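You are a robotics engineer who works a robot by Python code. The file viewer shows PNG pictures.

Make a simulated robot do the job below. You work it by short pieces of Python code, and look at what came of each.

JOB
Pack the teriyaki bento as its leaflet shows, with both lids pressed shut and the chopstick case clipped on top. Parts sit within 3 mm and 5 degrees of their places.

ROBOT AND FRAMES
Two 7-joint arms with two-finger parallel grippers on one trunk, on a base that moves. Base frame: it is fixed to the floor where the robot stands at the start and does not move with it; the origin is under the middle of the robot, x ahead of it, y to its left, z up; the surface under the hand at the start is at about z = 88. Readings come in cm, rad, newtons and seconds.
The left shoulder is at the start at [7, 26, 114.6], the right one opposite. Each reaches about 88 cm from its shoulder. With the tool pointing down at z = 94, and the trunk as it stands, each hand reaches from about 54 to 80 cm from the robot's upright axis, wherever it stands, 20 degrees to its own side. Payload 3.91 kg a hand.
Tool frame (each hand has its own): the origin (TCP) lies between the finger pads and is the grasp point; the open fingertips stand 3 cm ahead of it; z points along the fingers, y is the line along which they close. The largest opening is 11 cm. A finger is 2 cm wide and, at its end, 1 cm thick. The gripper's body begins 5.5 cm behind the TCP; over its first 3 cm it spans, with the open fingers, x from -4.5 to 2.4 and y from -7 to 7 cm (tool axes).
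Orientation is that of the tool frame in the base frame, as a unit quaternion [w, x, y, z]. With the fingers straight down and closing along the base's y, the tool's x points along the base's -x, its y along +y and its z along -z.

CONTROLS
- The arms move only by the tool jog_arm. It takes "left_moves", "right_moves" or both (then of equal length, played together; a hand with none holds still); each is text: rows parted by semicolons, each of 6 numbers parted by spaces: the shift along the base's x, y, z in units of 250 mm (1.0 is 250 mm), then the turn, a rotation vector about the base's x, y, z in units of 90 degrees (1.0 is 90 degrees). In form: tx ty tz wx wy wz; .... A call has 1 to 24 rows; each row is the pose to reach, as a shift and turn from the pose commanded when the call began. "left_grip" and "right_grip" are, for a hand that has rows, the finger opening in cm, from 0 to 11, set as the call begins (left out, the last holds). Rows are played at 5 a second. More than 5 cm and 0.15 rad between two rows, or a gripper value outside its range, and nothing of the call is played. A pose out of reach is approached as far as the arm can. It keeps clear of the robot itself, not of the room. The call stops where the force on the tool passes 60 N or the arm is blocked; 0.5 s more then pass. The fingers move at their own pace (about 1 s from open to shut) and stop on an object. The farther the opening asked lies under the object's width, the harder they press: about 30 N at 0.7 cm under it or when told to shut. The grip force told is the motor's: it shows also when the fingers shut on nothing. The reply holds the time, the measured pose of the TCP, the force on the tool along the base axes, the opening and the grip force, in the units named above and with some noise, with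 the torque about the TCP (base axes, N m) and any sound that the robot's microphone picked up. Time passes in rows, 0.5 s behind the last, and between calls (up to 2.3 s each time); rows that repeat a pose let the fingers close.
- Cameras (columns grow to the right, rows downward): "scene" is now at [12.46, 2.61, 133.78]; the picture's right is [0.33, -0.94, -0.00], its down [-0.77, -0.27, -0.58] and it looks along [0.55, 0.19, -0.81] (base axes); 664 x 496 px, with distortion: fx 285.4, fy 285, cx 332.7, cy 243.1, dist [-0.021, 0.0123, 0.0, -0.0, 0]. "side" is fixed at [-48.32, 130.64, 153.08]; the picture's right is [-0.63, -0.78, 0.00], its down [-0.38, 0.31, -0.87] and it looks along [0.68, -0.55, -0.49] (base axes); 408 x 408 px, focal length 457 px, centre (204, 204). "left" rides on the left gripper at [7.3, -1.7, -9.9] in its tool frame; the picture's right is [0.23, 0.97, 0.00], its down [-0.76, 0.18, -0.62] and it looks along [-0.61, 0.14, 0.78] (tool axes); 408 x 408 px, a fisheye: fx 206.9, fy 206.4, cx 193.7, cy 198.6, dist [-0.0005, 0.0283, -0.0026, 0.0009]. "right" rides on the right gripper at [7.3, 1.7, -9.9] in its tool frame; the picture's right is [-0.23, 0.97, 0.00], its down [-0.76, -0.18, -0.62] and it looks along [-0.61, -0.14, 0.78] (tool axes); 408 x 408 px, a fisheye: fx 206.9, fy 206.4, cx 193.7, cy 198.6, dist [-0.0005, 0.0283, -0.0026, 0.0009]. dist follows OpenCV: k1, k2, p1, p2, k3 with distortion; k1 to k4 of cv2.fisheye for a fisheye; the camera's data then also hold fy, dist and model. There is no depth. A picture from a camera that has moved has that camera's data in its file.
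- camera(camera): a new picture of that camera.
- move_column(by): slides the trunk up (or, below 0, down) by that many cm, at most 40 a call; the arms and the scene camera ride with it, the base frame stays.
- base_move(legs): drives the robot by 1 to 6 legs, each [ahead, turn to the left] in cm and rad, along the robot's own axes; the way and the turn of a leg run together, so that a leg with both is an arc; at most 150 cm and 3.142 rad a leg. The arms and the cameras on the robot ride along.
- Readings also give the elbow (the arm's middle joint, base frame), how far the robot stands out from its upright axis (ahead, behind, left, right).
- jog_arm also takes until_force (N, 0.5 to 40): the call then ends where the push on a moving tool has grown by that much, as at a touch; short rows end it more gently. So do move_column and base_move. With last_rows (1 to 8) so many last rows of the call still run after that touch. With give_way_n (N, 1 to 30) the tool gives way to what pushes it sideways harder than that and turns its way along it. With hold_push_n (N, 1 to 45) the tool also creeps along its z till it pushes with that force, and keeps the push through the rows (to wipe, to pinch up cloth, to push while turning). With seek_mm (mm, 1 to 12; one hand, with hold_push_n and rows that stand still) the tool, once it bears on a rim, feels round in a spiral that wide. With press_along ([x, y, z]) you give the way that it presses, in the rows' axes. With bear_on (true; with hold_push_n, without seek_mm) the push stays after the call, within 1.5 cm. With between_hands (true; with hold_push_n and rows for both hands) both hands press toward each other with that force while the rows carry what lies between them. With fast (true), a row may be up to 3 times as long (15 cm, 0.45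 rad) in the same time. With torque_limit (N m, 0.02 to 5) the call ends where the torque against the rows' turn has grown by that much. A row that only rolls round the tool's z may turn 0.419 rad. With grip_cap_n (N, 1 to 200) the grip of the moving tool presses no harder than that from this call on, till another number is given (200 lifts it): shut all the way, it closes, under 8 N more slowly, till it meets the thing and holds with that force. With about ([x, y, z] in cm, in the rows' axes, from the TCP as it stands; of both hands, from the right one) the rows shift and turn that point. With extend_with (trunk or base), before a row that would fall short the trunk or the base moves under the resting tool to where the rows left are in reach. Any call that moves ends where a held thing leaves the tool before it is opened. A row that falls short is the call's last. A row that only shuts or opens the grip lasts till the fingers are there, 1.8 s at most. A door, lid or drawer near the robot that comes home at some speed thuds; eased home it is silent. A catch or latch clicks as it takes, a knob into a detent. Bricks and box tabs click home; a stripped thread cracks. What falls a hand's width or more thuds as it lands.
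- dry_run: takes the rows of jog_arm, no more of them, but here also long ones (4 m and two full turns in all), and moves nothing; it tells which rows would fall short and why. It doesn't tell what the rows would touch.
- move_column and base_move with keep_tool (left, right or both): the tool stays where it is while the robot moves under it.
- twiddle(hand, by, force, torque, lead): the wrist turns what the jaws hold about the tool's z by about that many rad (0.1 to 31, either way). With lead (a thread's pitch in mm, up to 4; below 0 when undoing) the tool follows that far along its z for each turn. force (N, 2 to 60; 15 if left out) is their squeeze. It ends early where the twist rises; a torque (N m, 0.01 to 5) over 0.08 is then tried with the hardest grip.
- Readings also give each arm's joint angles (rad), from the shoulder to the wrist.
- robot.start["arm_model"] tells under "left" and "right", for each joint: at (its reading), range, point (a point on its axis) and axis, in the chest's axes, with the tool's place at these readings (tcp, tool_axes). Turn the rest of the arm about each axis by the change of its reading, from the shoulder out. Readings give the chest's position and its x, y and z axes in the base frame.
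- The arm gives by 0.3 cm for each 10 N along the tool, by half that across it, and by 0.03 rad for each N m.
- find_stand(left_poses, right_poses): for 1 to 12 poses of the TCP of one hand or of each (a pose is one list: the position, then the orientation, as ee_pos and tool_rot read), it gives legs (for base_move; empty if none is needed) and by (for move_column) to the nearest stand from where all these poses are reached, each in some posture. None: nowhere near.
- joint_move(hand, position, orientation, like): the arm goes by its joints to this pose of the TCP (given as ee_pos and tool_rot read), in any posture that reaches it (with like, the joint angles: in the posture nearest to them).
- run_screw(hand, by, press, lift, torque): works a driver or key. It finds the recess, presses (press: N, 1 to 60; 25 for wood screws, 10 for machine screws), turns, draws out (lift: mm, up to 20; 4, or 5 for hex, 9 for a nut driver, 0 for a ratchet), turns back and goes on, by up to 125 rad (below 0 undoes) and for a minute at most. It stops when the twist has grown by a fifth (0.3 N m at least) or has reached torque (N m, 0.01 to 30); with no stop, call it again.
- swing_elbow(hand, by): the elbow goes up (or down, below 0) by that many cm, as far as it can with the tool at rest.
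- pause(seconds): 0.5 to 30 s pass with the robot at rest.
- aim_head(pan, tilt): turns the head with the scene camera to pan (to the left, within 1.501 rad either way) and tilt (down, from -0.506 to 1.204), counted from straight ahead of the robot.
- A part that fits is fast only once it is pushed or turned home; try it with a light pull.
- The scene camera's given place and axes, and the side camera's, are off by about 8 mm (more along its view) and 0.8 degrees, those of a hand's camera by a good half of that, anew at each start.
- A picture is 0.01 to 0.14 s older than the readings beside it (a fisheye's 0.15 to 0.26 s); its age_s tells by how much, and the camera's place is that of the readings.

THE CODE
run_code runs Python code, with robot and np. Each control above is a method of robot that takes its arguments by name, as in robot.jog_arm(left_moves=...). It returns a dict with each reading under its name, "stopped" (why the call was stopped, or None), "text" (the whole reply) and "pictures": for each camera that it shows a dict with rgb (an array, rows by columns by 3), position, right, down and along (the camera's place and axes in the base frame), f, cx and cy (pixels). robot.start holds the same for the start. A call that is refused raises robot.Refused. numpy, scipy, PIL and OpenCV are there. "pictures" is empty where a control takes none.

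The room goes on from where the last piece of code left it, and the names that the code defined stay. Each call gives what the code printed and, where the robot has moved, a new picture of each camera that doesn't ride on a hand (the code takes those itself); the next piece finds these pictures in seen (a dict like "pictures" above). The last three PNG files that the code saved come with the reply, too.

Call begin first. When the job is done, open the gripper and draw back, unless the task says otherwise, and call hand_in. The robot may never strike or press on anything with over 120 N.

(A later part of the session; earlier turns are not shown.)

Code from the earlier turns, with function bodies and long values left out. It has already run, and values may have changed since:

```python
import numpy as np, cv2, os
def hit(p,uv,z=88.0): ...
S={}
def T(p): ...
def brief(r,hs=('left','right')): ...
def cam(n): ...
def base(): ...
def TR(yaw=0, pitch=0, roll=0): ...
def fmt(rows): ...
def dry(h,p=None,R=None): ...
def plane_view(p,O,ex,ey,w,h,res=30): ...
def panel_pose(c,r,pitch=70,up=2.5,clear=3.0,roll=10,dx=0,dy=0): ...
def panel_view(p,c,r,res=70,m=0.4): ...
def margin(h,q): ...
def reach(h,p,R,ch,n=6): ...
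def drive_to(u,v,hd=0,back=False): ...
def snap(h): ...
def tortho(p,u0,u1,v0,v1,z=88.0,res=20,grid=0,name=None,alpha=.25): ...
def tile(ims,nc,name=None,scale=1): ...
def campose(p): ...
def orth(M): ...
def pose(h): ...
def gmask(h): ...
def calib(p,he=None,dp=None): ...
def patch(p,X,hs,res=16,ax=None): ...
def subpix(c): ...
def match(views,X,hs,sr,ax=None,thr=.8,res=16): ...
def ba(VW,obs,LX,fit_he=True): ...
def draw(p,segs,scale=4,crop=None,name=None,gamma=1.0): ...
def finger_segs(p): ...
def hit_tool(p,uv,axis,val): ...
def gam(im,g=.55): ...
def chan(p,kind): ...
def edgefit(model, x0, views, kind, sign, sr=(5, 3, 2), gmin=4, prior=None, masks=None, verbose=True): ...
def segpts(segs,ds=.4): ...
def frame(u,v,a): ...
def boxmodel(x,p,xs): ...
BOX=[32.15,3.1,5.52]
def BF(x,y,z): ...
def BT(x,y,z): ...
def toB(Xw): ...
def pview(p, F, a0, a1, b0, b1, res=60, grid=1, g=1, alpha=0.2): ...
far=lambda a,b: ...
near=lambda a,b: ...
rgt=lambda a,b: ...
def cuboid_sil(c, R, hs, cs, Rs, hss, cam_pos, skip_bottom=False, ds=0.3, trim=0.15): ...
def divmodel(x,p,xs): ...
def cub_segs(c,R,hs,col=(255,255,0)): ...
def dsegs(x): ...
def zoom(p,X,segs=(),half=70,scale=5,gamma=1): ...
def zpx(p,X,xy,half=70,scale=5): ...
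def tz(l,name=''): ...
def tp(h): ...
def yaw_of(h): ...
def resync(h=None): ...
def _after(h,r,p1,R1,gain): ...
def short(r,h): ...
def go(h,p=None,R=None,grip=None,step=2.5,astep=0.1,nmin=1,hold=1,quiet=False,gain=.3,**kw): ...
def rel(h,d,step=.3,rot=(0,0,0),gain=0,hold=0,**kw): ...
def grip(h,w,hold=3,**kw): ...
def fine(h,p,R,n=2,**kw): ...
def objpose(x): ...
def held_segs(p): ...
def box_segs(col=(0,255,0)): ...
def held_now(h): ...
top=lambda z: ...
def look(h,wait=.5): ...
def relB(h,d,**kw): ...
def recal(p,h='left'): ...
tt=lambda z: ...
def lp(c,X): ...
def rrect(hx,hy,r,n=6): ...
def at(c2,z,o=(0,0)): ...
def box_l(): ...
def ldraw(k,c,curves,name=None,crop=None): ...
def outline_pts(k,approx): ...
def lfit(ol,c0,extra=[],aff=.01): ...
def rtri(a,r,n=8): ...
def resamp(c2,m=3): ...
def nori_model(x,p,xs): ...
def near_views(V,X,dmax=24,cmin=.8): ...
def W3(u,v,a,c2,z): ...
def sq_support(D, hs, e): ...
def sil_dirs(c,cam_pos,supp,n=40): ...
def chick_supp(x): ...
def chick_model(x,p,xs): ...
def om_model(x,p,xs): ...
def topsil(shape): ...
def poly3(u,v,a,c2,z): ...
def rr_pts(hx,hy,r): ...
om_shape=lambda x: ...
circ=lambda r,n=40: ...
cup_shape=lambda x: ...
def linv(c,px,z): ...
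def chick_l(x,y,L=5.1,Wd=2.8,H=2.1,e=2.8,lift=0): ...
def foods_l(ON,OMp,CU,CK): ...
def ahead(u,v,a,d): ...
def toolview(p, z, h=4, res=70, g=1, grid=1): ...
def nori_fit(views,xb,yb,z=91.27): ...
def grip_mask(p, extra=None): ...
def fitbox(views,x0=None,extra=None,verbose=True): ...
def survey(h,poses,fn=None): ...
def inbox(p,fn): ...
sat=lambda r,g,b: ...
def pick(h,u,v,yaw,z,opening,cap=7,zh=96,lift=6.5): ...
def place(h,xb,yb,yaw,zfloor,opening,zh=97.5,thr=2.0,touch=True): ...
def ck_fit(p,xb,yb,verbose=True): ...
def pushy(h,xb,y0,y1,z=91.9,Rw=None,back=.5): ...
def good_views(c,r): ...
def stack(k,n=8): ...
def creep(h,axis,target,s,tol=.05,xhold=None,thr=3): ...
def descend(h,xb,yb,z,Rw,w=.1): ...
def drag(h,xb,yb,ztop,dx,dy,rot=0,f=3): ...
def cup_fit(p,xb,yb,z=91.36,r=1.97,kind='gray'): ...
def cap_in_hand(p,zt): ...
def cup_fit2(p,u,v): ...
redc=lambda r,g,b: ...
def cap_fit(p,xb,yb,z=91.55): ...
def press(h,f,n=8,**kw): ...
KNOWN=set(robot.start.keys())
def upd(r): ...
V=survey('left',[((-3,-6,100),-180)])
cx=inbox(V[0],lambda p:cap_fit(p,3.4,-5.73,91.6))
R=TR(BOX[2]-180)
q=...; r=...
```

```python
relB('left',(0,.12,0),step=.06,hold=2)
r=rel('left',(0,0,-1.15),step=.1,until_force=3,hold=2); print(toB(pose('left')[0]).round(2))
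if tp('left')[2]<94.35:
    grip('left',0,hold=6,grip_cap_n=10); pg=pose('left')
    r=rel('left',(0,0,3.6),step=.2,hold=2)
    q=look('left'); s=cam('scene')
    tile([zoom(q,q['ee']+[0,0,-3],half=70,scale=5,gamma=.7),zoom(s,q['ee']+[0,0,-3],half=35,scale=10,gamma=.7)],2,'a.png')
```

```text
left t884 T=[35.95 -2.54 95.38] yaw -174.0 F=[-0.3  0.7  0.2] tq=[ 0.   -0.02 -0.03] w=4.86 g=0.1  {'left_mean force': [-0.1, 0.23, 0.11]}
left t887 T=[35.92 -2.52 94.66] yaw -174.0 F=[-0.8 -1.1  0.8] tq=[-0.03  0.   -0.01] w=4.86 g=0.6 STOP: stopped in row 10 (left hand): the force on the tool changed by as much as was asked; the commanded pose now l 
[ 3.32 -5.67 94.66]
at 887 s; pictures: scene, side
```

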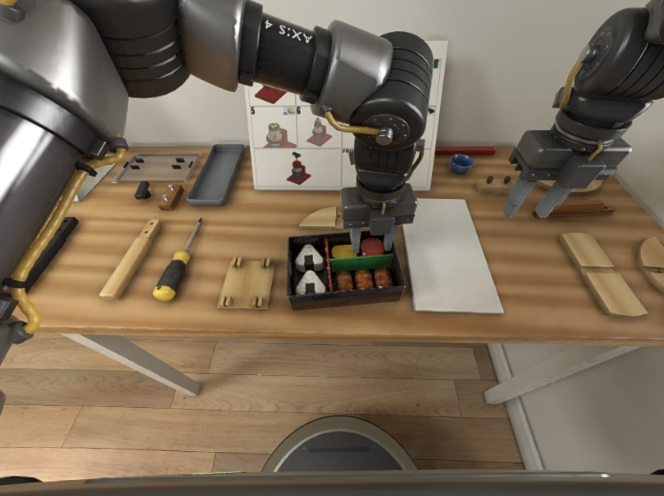

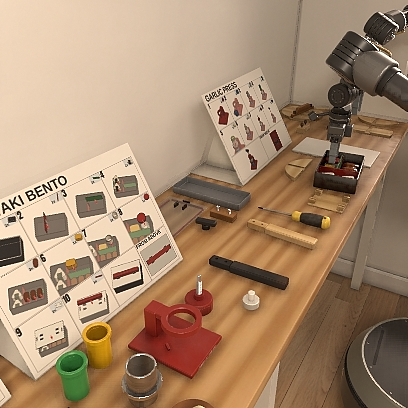

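```python
rel('left',(0,0,.2),hold=1,quiet=True)
q=look('left'); print(toB(q['ee']).round(2))
tile([toolview(q,q['ee'][2]-91.65,h=5,res=80,g=.7)],1,'a.png');
```

```text
[ 3.28 -5.54 94.81]
at 888 s; pictures: scene, side, a.png
```

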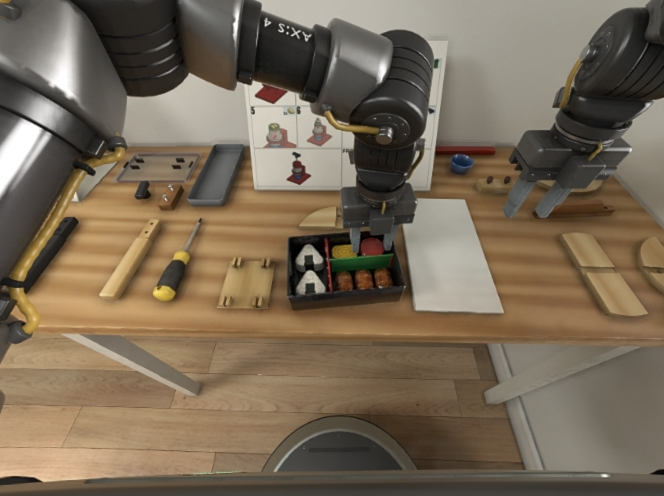

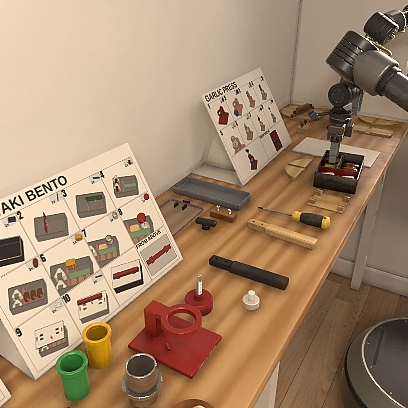

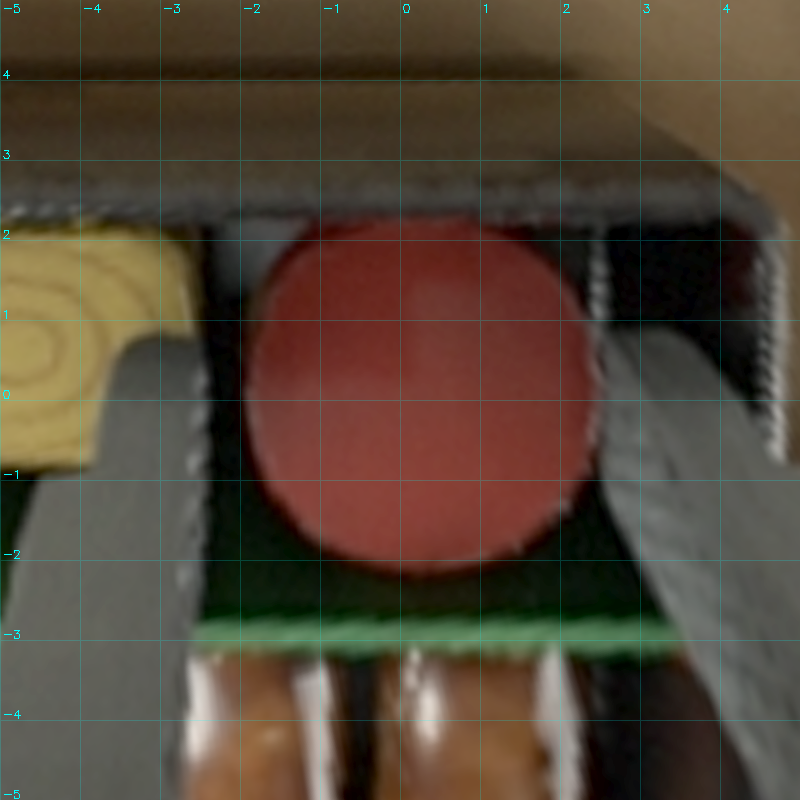

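```python
relB('left',(0.03,-.22,0),step=.06,hold=2,quiet=True)
q=look('left'); x=cap_in_hand(q,q['ee'][2]-91.62)
if abs(x[1])>.1: relB('left',(0,-x[1]*.8,0),step=.06,hold=2,quiet=True)
r=rel('left',(0,0,-.72),step=.08,until_force=3,hold=2); print(toB(pose('left')[0]).round(2))
if tp('left')[2]<94.35:
    grip('left',0,hold=6,grip_cap_n=10); pg=pose('left')
    r=rel('left',(0,0,3.6),step=.2,hold=2)
    q=look('left'); s=cam('scene')
    tile([zoom(q,q['ee']+[0,0,-3],half=70,scale=5,gamma=.7),zoom(s,q['ee']+[0,0,-3],half=35,scale=10,gamma=.7)],2,'a.png')
```

```text
n 40 views 1 med 0.28 x [-0.107 -0.047  2.258  3.258]
left t892 T=[36.06 -2.65 94.16] yaw -174.0 F=[ 0.5  1.  -0.2] tq=[-0.02 -0.    0.02] w=4.82 g=0.1  {'left_mean force': [-0.8, 0.46, 1.08]}
[ 3.44 -5.81 94.16]
left t894 T=[36.06 -2.69 94.1 ] yaw -174.0 F=[-0.4  0.1  1.1] tq=[ 0.01 -0.03 -0.01] w=4.48 g=9.2  {'left_mean force': [0.16, 0.29, 0.48]}
left t898 T=[35.98 -2.63 97.85] yaw -174.0 F=[ 0.1  0.4 -0.5] tq=[0.02 0.03 0.02] w=4.48 g=8.4  {'left_mean force': [-0.02, -0.06, 0.2]}
at 899 s; pictures: scene, side, a.png
```

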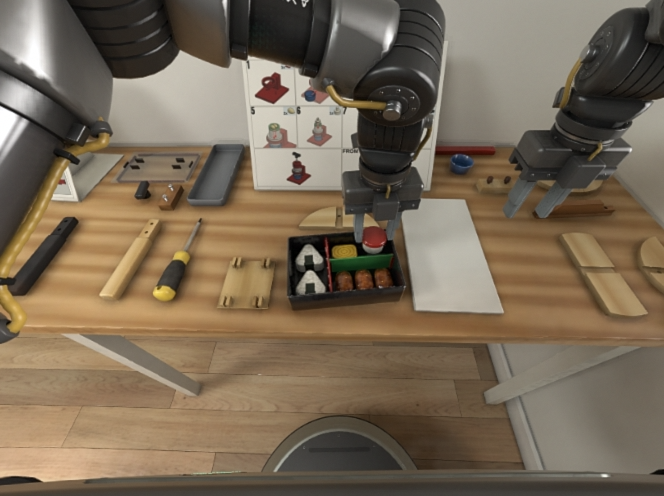

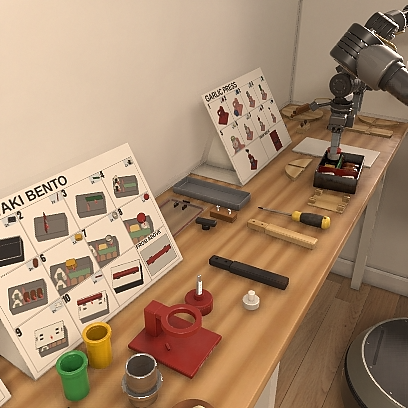

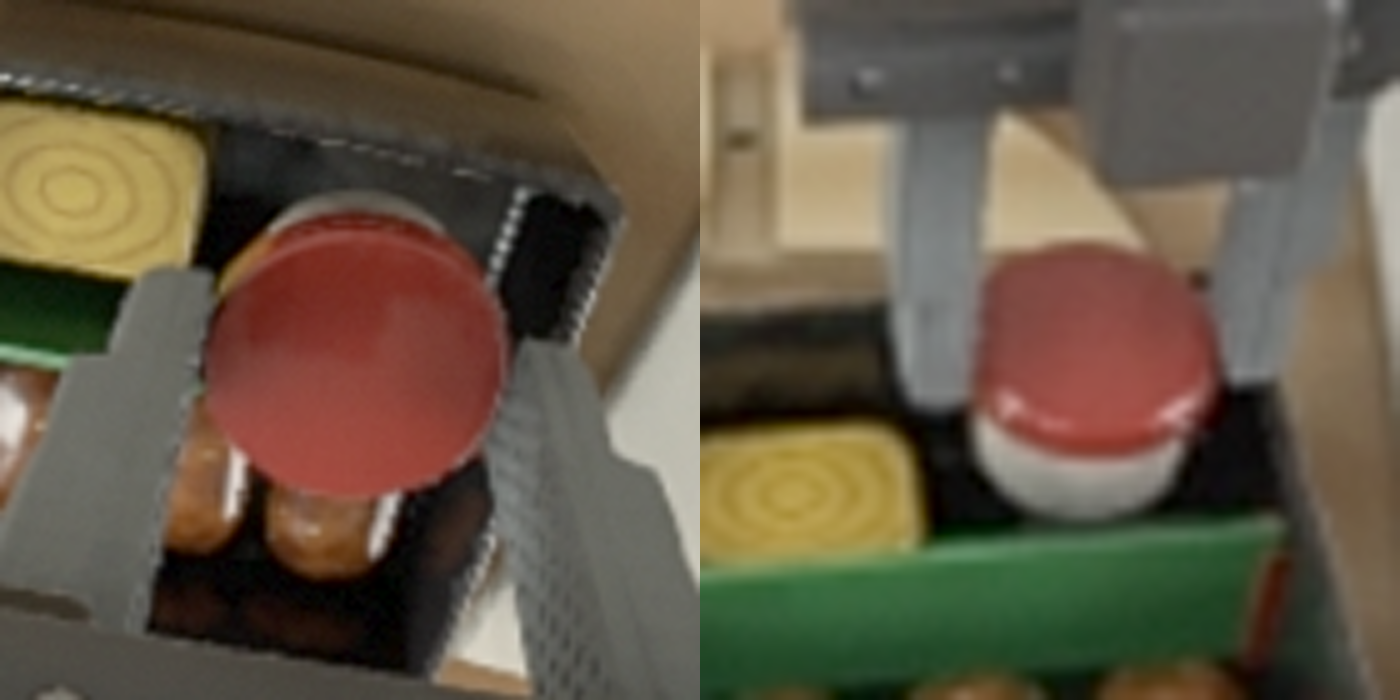

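```python
g=T(pg[0])
go('left',[g[0],g[1]+.03,95.0],R,step=.2,until_force=3,hold=2,gain=.6,quiet=True)
r=go('left',[g[0],g[1]+.03,93.7],R,step=.06,until_force=2.5,gain=0)
relB('left',(0,.08,0),step=.03,hold=3,grip=4.8,quiet=True)
rel('left',(0,0,4.5),step=.5,quiet=True)
V=survey('left',[((-3,-2,101),-180),((-3,-6,101),-180),((2,-7,102),-90)])
for p in V: inbox(p,lambda p:(cap_fit(p,3.4,-5.8,91.62),nori_fit([p],3,6.05),nori_fit([p],-3,6.05)))
tile([inbox(p,lambda p:pview(p,top(91.6),11,-11,7,-7,res=50,g=.7)) for p in V[:2]],1,'a.png');
```

```text
left t906 T=[36.03 -2.55 94.2 ] yaw -173.5 F=[ 1.1 -0.1  1. ] tq=[-0.03  0.03  0.  ] w=4.48 g=9.0 STOP: stopped in row 18 (left hand): the force on the tool changed by as much as was asked; the commanded pose now l 
box [32.09  2.77  6.21] [0.04 0.07 0.11]
cap [ 3.29 -5.51] [35.9  -2.35  2.27 91.62]
onigiri centre in box [2.97 6.11] turn 0.3
onigiri centre in box [-3.01  6.13] turn -0.1
cap [ 3.27 -5.51] [35.96 -2.44  2.24 91.62]
onigiri centre in box [2.97 6.11] turn -0.2
onigiri centre in box [-3.    6.13] turn -1.5
cap [ 3.31 -5.69] [36.04 -2.46  2.29 91.62]
onigiri centre in box [3.   5.97] turn 0.6
onigiri centre in box [-3.    5.92] turn -0.3
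at 918 s; pictures: scene, side, a.png
```

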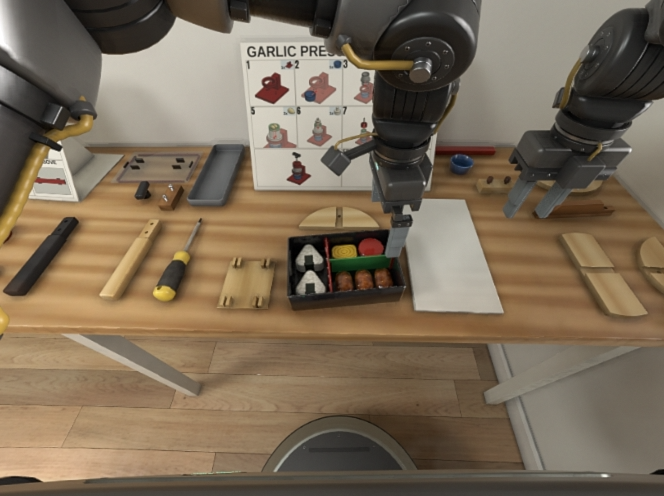

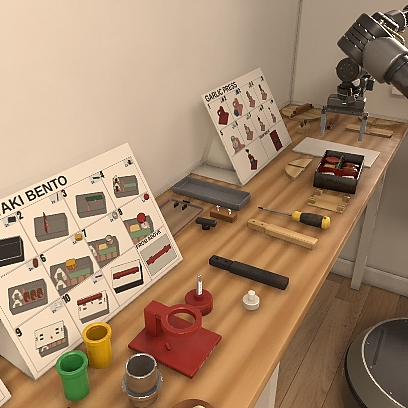

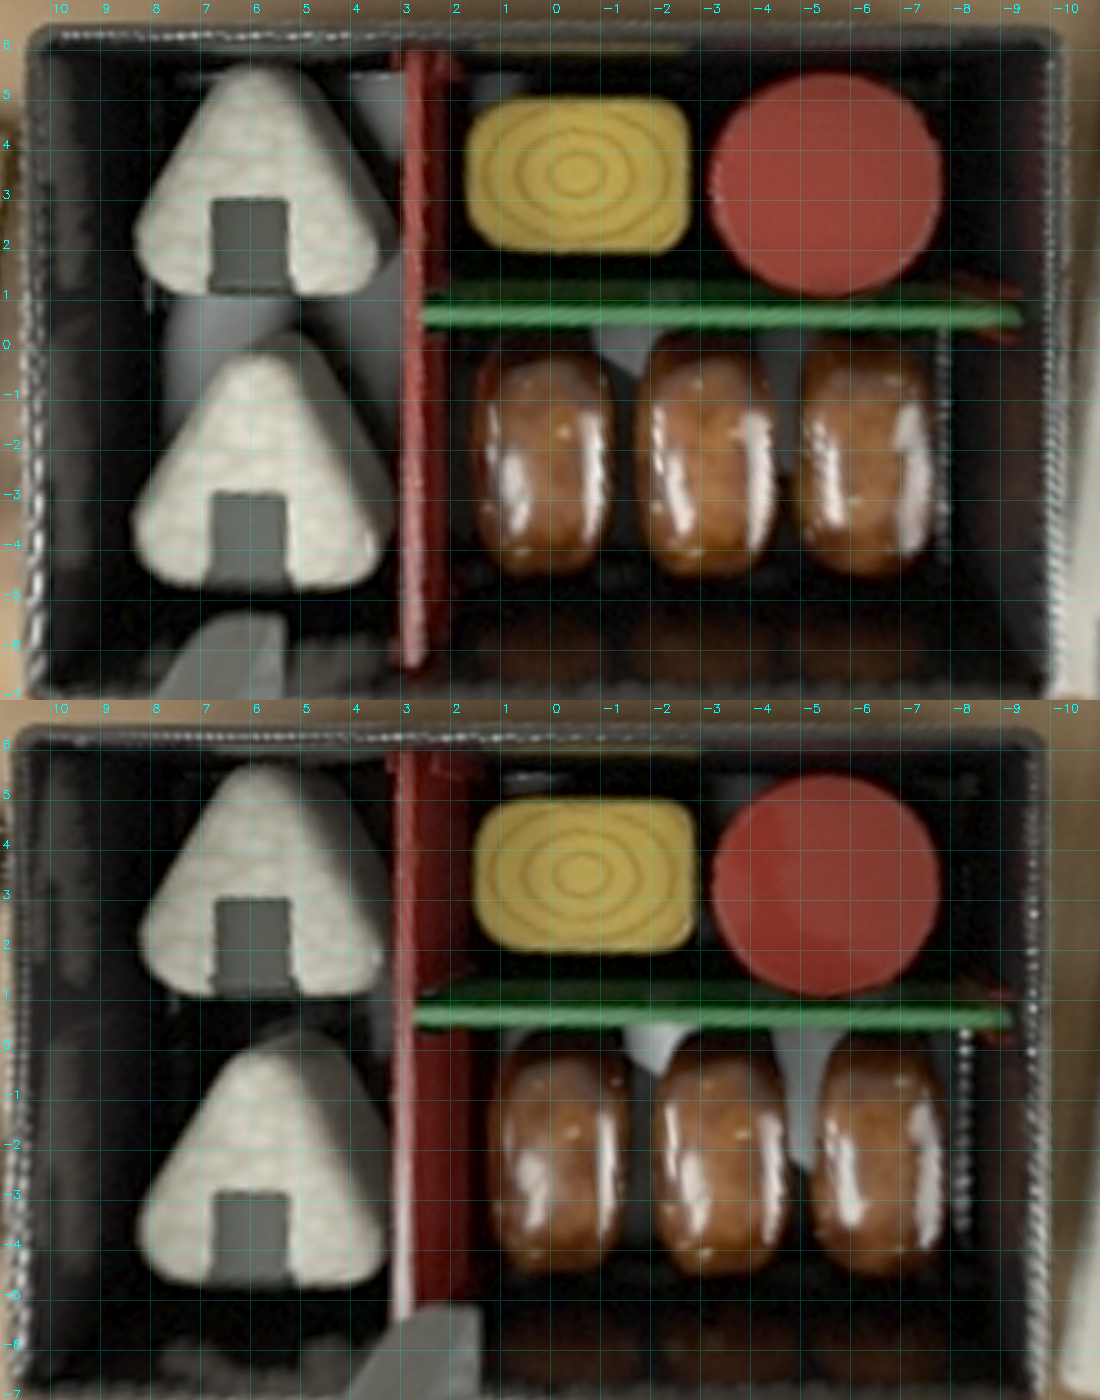

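```python
drag('left',3.29,-5.55,91.68,.18,-.58)
V=survey('left',[((-3,-2,101),-180),((-3,-6,101),-180),((2,-7,102),-90),((2,1,102),-270)])
for p in V: inbox(p,lambda p:(cap_fit(p,3.45,-6.1,91.62),nori_fit([p],3,6.05),nori_fit([p],-3,6.05)))
tile([inbox(V[0],lambda p:pview(p,top(z),11,-11,7,-7,res=50,g=.7)) for z in (91.6,89.5)],1,'a.png');
```

```text
left t927 T=[35.92 -2.46 94.65] yaw -173.8 F=[ 0.2 -0.6  0.3] tq=[ 0.02 -0.02 -0.02] w=0.00 g=23.4 STOP: stopped in row 13 (left hand): the force on the tool changed by as much as was asked; the commanded pose now l 
dragged [ 3.24 -5.61 94.65] [ 0.25 -0.58  0.01]
box [32.08  2.85  6.1 ] [0.06 0.09 0.12]
cap [ 3.51 -6.1 ] [36.28 -2.98  2.28 91.62]
onigiri centre in box [2.97 6.12] turn 0.8
onigiri centre in box [-3.01  6.11] turn -1.4
cap [ 3.52 -6.24] [36.33 -2.94  2.25 91.62]
onigiri centre in box [2.98 6.02] turn 0.1
onigiri centre in box [-3.    6.04] turn -0.2
cap [ 3.49 -6.28] [36.14 -2.94  2.3  91.62]
onigiri centre in box [2.99 5.94] turn 0.6
onigiri centre in box [-3.    6.05] turn 0.0
cap [ 3.57 -6.2 ] [36.22 -2.9   2.26 91.62]
onigiri centre in box [3.01 6.09] turn 0.3
onigiri centre in box [-3.02  6.07] turn -0.2
at 948 s; pictures: scene, side, a.png
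```

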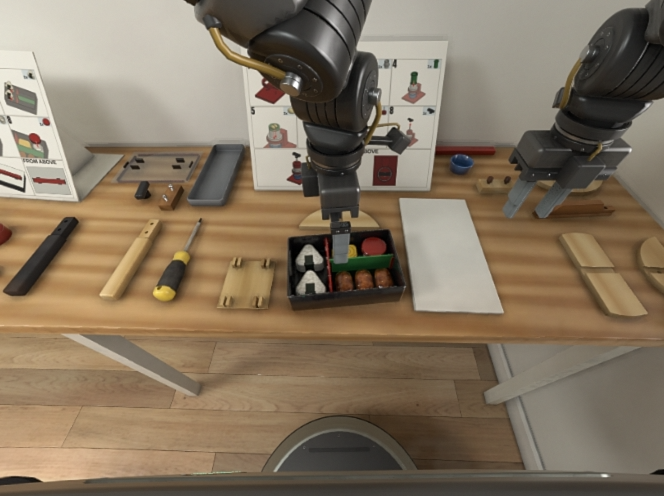

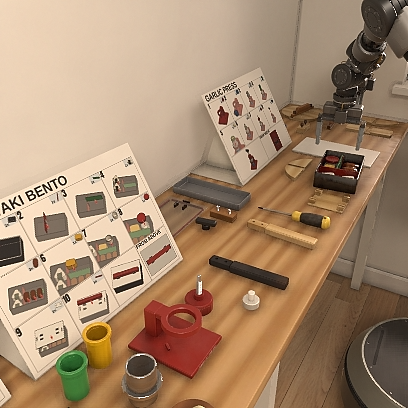

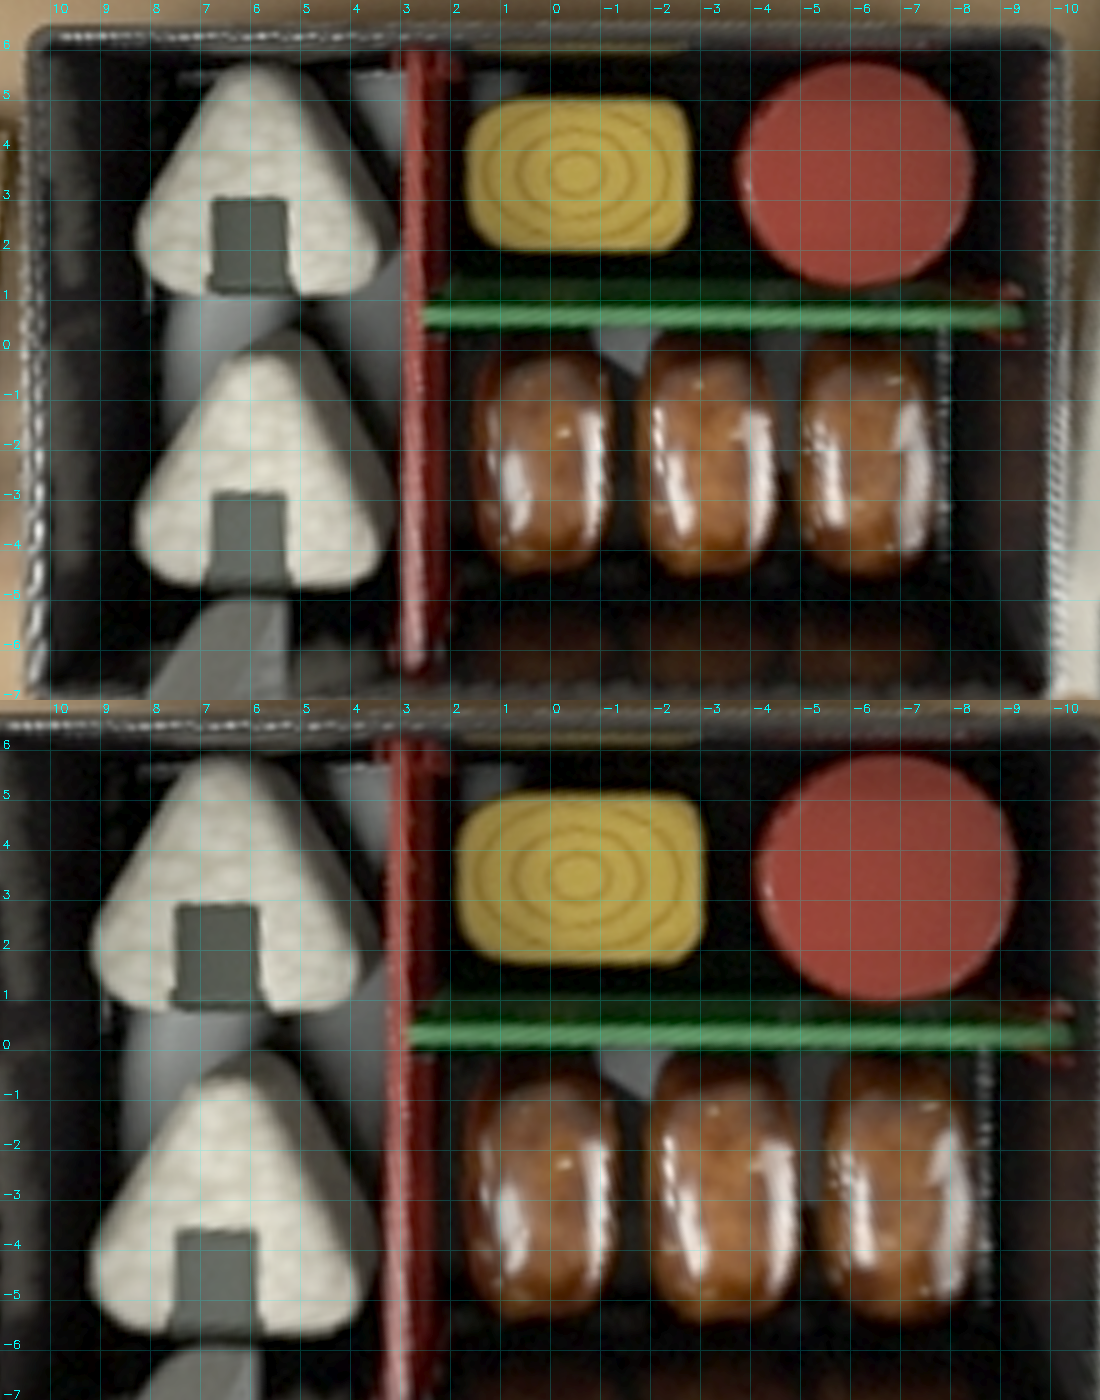

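```python
for xb,yb in ((0,2.6),(.8,-3.4)):
    if descend('left',xb,yb,96.0,TR(BOX[2]-180)):
        r=rel('left',(0,0,-1),step=.06,until_force=2.5,quiet=True); z0=tp('left')[2]
        press('left',18,n=8); press('left',2,n=8); print('top',round(z0-3,2),round(tp('left')[2]-3,2))
    rel('left',(0,0,3),step=.8,quiet=True)
go('left',[44,36,106],TR(-150),grip=11,quiet=True)
print(dry('left',[62,48,102],TR(-90)))
print(dry('left',[58,48,102],TR(-60)))
```

```text
left t958 T=[31.64  5.5  95.51] yaw -173.9 F=[-0.2  0.7  0.6] tq=[-0.02  0.03  0.  ] w=0.04 g=21.4 STOP: stopped in row 12 (left hand): the force on the tool changed by as much as was asked; the commanded pose now l 
left t959 T=[31.61  5.45 95.36] yaw -173.9 F=[-0.3  2.  16.6] tq=[ 0.01 -0.02 -0.03] w=0.04 g=21.3  {'left_mean force': [0.45, 1.72, 16.41]}
left t961 T=[31.65  5.39 95.45] yaw -174.0 F=[-0.5  0.   2.7] tq=[ 0.01 -0.   -0.01] w=0.04 g=21.7  {'left_mean force': [-0.44, 0.51, 4.33]}
top 92.51 92.45
left t969 T=[33.25 -0.43 95.41] yaw -173.9 F=[0.4 0.3 0.3] tq=[-0.02 -0.   -0.01] w=0.04 g=21.0 STOP: stopped in row 12 (left hand): the force on the tool changed by as much as was asked; the commanded pose now l 
left t971 T=[33.27 -0.42 95.37] yaw -174.0 F=[-0.5 -0.8 17.6] tq=[ 0.03 -0.04  0.  ] w=0.04 g=21.4  {'left_mean force': [-0.16, 0.49, 16.25]}
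left t973 T=[33.24 -0.44 95.47] yaw -173.5 F=[ 1.  -0.3  0.3] tq=[0.04 0.03 0.02] w=0.04 g=21.6  {'left_mean force': [-0.41, 0.22, 4.77]}
top 92.41 92.47
left hand would fall short: row 6, 7, 8 (row 6: joint 3 at its end (1 is at the shoulder); short by 1.7 cm and 0.07 rad; another posture of the arm reaches the last pose; with extend_with the robot looks for a place from which the rows are in reach)
left hand would fall short: row 10, 11 (row 10: joint 3 at its end (1 is at the shoulder); short by 1.6 cm and 0.14 rad; another posture of the arm reaches the last pose; with extend_with the robot looks for a place from which the rows are in reach)
at 978 s; pictures: scene, side
```

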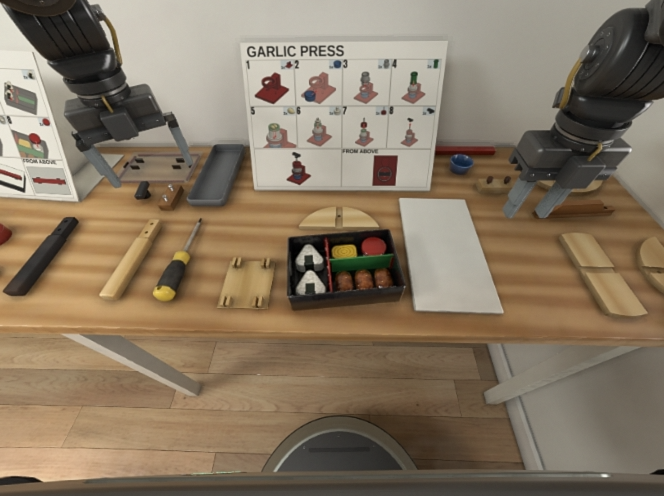

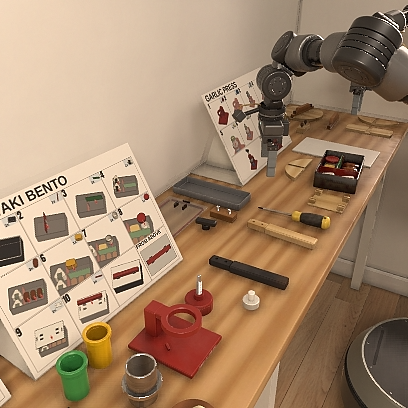

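```python
go('left',[36,36,108],TR(-90),quiet=True)
go('right',[34,-24,108],TR(-90),quiet=True)
print(base())
r=upd(robot.base_move(legs=[[9.5,0]],until_force=10)); print(r['stopped'],base()); resync()
print(tp('left'),tp('right'))
for pp,RR in (([62,49,102],TR(-90)),([66,50,93],TR(-90)),([60,49,102],TR(-90,10))):
    print(dry('left',pp,RR))
print(S['left_joint angles'],T(S['left_elbow']))
```

```text
(array([-10.1,   2.9, 114.7]), np.float64(1.5))
None (array([ -0.8,   3.1, 114.7]), np.float64(1.5))
[ 45.34252261  36.10856056 107.88807479] [ 43.18903184 -23.74042859 107.87962718]
every row is in reach
every row is in reach
every row is in reach
[2.431, 0.686, -2.196, 1.97, -1.307, 0.569, 1.126] [ 26.55481084  52.03109667 136.9       ]
at 987 s; pictures: scene, side
```

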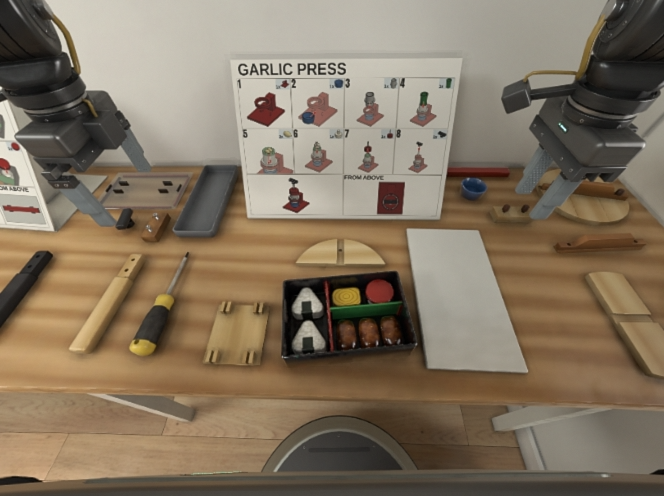

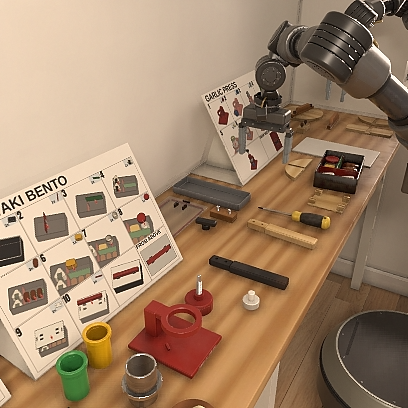

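```python
s=cam('scene')
print([T(hit(s,px)).round(1) for px in ((160,166),(100,166),(500,166),(51,230))])
LVw=[]
for pp,RR in (([58,46,102],TR(-90)),([63,44,100],TR(-90)),([64,41,104],TR(-90)),([63,48,103],TR(-60)),([62,48,102],TR(-25))):
    r=go('left',pp,RR,quiet=True,until_force=8,step=1.5); LVw.append(look('left'))
tile(LVw,3,'a.png',1.2)
tile([pview(p,tt(88.8),66,36,78,54,res=25,grid=2) for p in LVw[:4]],2,'b.png');
```

```text
[array([74.4, 51.2, 88. ]), array([74. , 67.3, 88. ]), array([ 76.7, -39.4,  88. ]), array([51.4, 65.7, 88. ])]
at 1008 s; pictures: scene, side, a.png, b.png
```

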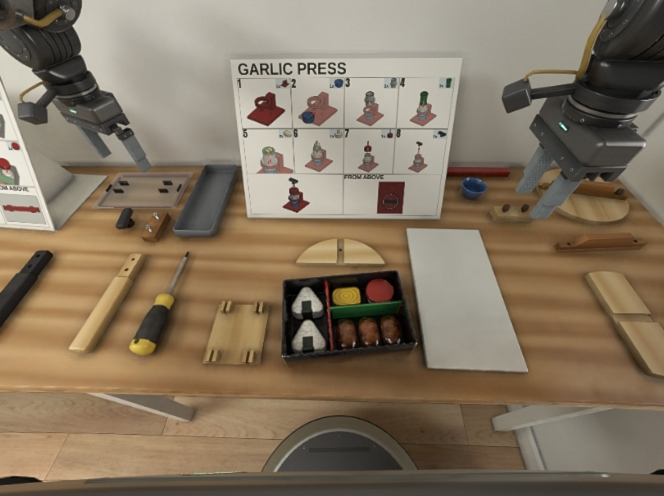

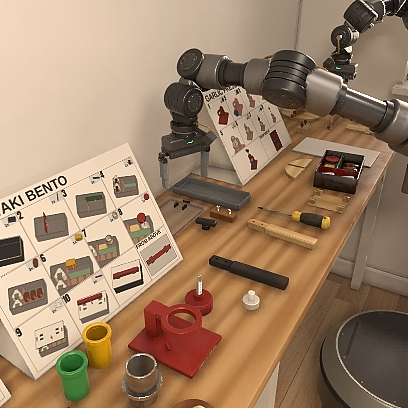

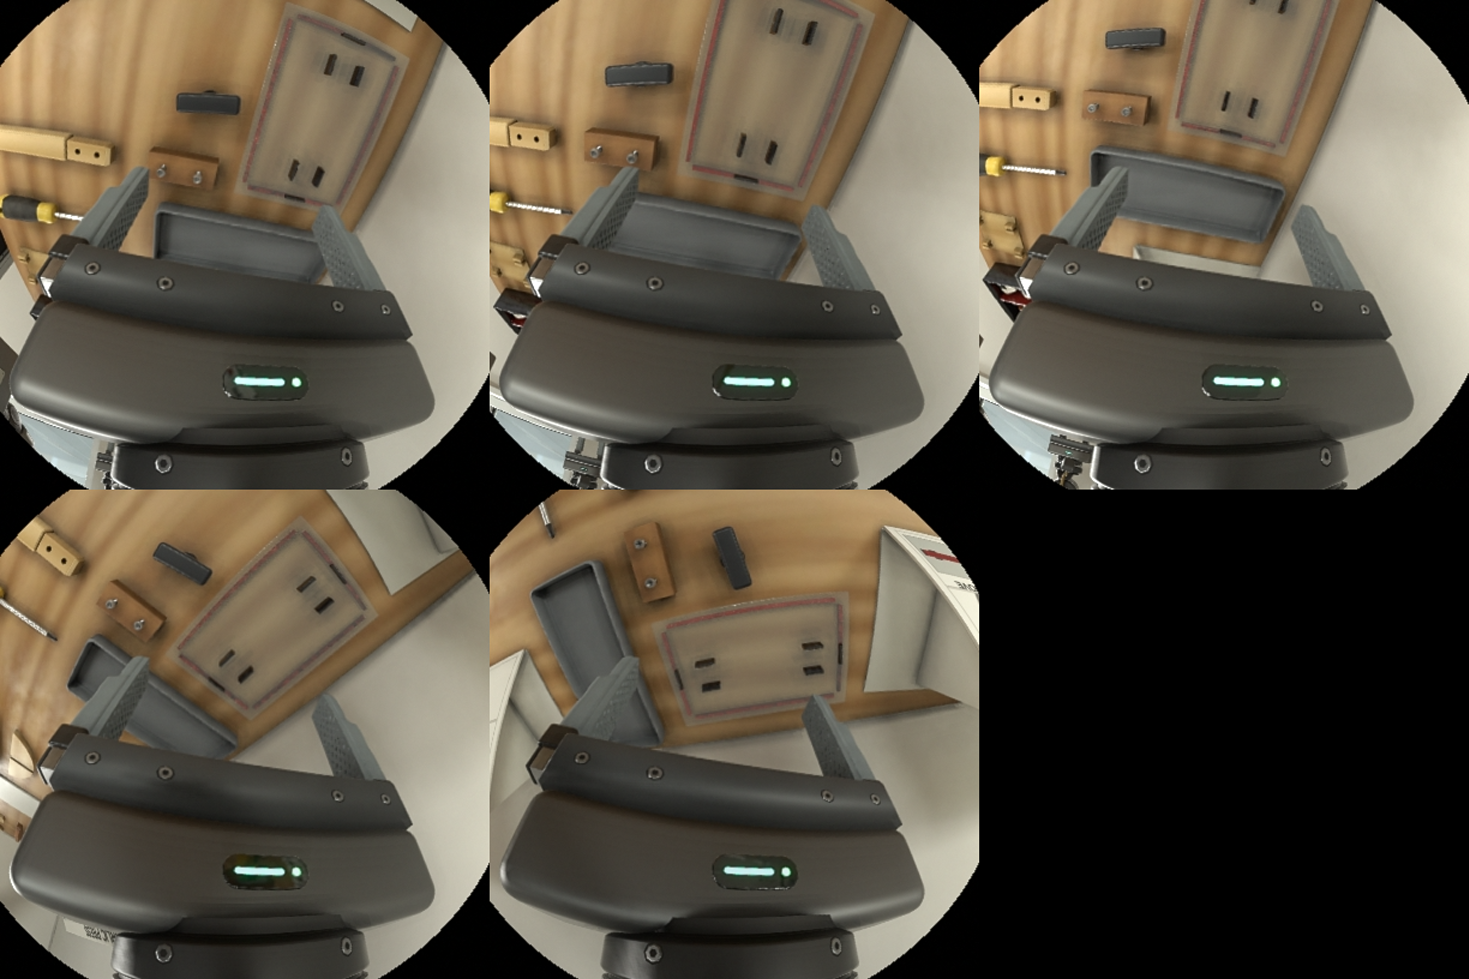

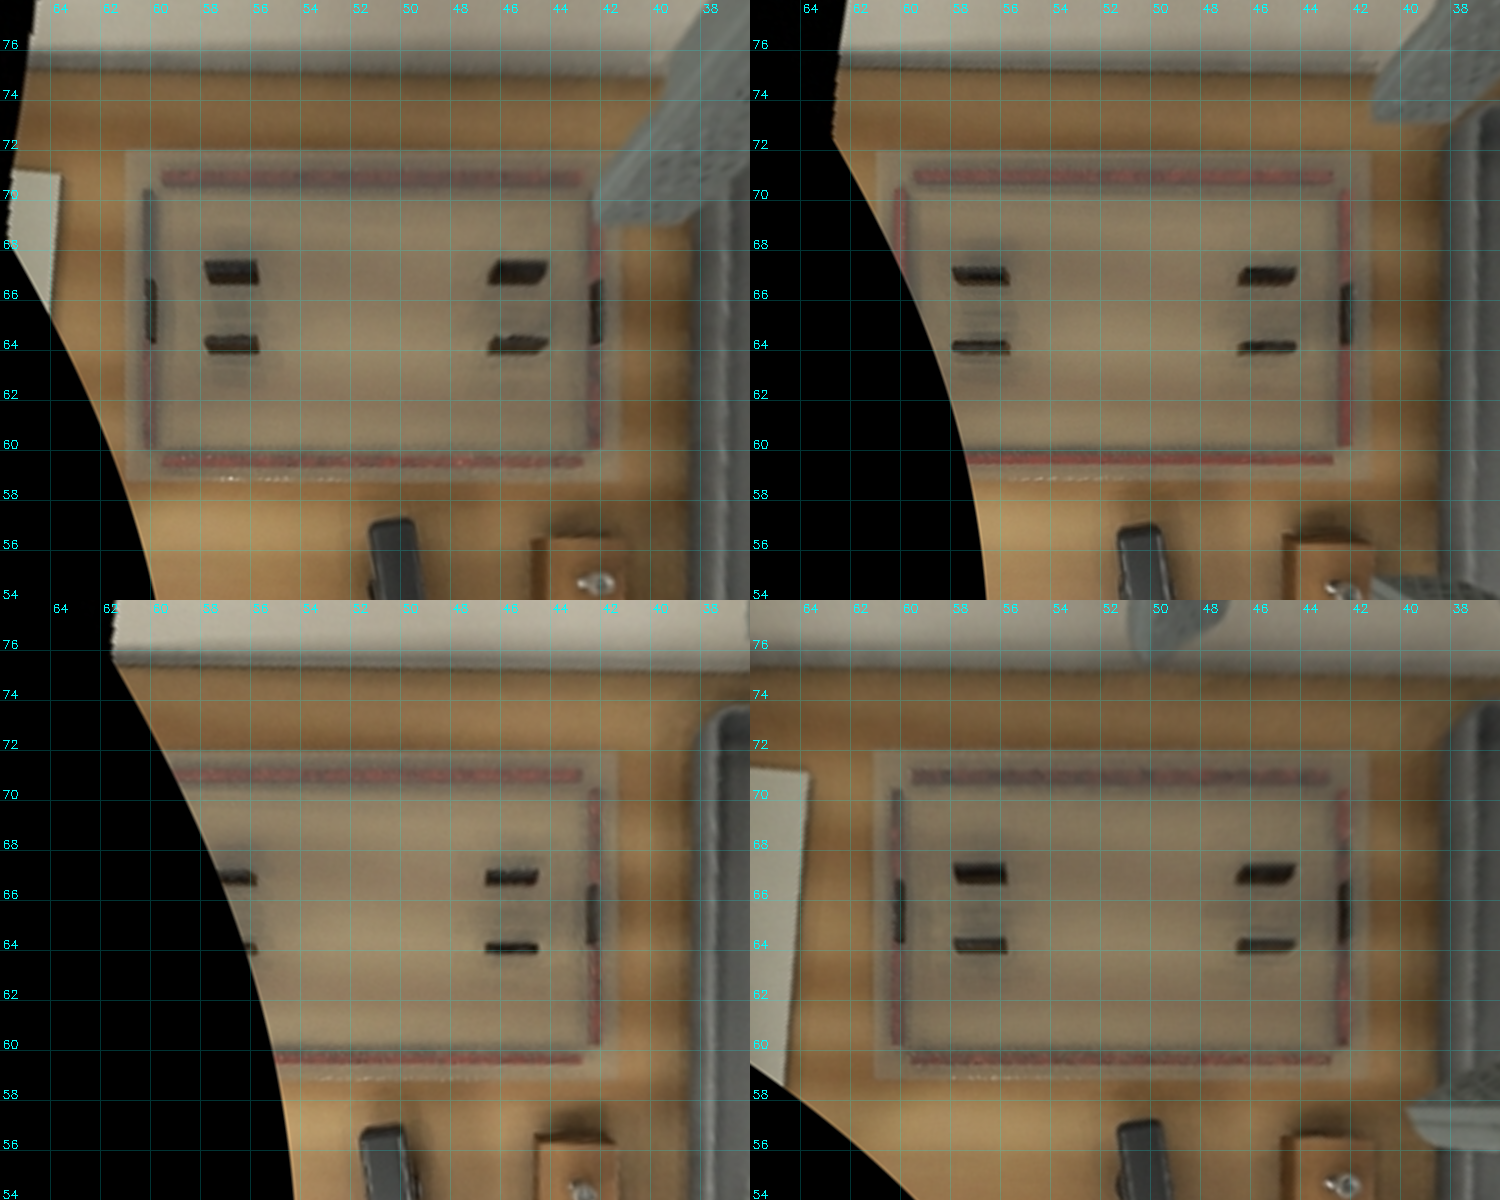

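```python
R=TR(-90+.3)
go('left',[65.35,45.55,98],R,grip=4.6,quiet=True,until_force=8,step=1.2)
go('left',[65.35,45.55,94.2],R,quiet=True,hold=2,gain=.6,until_force=4,step=.5)
p=look('left'); LVw.append(p); print(tp('left').round(2))
tile([pview(p,tt(z),62,40,73,58,res=60,grid=1) for z in (88.9,)],1,'a.png');
```

```text
[65.24 45.49 94.14]
at 1013 s; pictures: scene, side, a.png
```

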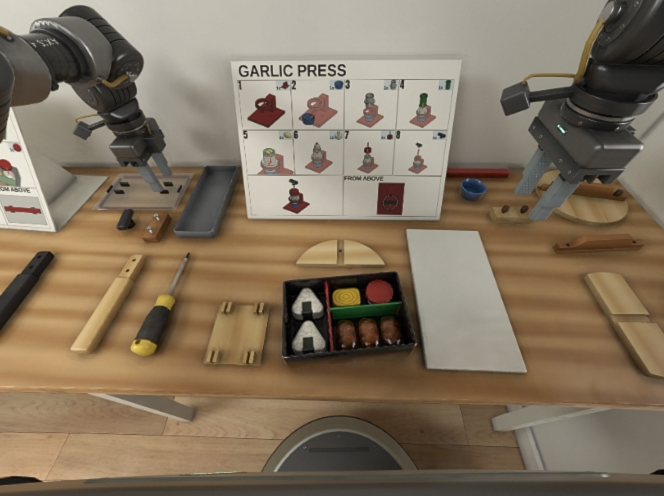

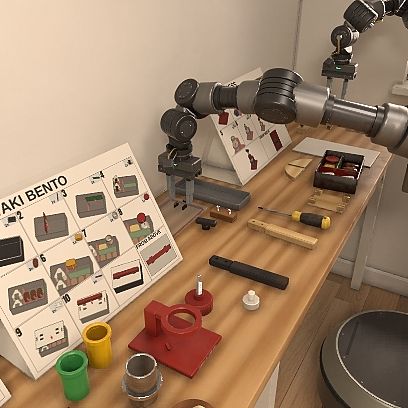

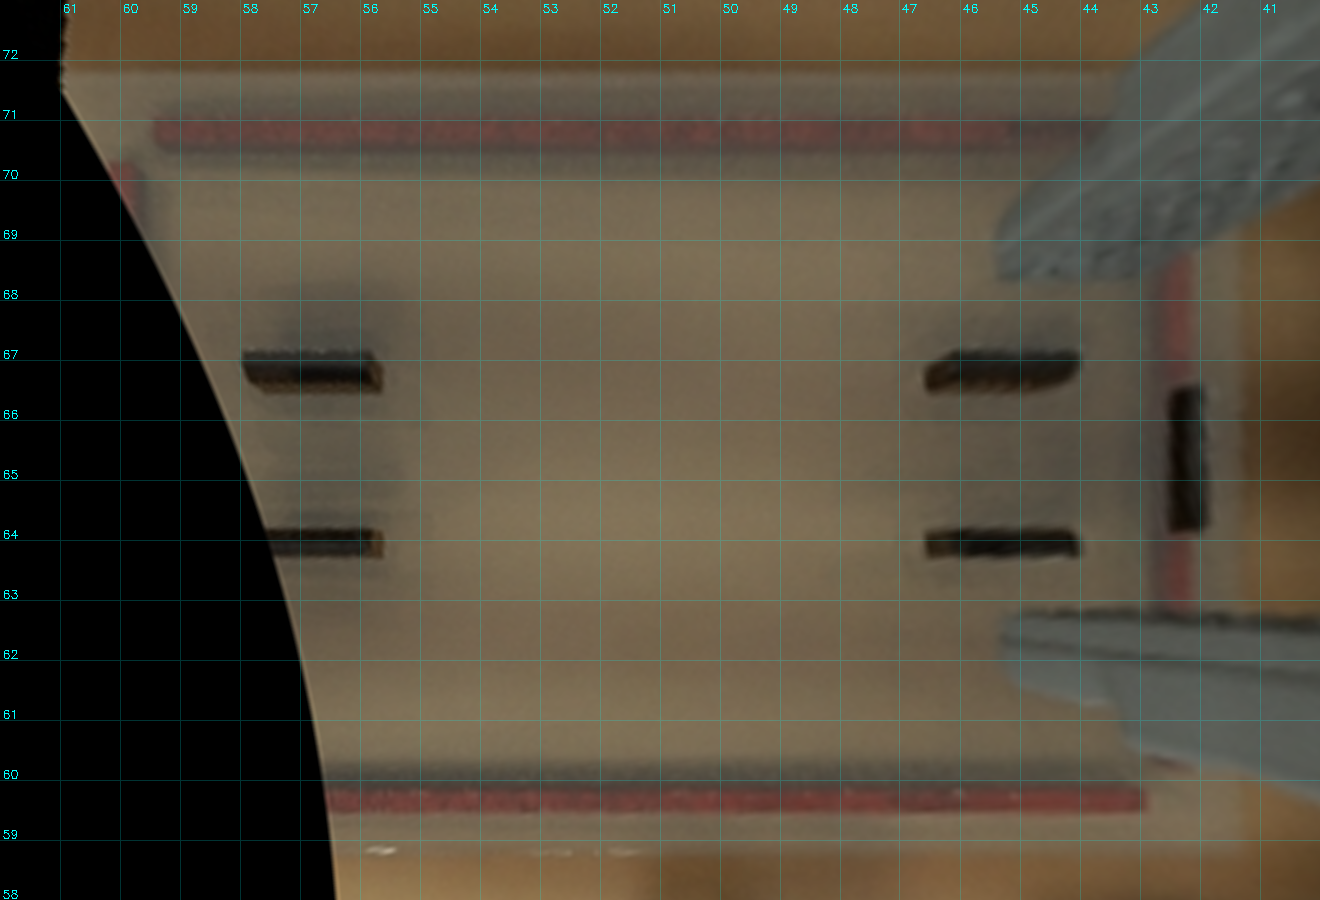

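```python
R=TR(-90)
go('left',[65.3,45.57,92.7],R,hold=2,gain=.6,until_force=3,step=.2)
r=rel('left',(0,0,-1.2),step=.06,until_force=2); zl=tp('left')[2]-3; print('lid top',zl)
rel('left',(0,0,.04),hold=1,quiet=True)
grip('left',0,hold=7,grip_cap_n=28); pg=pose('left'); p0=look('left')
rel('left',(0,0,1.2),step=.12,hold=3)
p=look('left')
def lidview(p,z,res=45,g=1): # right=-x_tool, up=+y_tool
    return pview(p,lambda a,b:p['ee']+p['eR']@np.array([a,b,z]),17,-6,8,-8,res=res,g=g)
tile([lidview(p0,2.97),lidview(p,2.97)],1,'a.png');
```

```text
left t1016 T=[65.19 45.43 92.72] yaw -90.2 F=[ 0.4  0.  -0.1] tq=[ 0.03  0.02 -0.02] w=4.57 g=0.2  {'left_mean force': [-0.02, -0.15, -0.17]}
left t1019 T=[65.37 45.54 91.79] yaw -90.1 F=[-0.3 -0.3  1.3] tq=[0.02 0.03 0.01] w=4.57 g=0.0 STOP: stopped in row 15 (left hand): the force on the tool changed by as much as was asked; the commanded pose now l 
lid top 88.78565078219523
left t1022 T=[65.33 45.51 91.95] yaw -90.2 F=[-0.2  0.1  1.5] tq=[-0.11 -0.09  0.  ] w=3.14 g=30.3  {'left_mean force': [-0.17, 0.03, 0.81]}
left t1025 T=[65.4  45.5  93.02] yaw -90.1 F=[ 0.1 -0.3 -0.8] tq=[-0.1 -0.   0. ] w=3.14 g=29.6  {'left_mean force': [-0.07, -0.15, -1.31]}
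at 1026 s; pictures: scene, side, a.png
```

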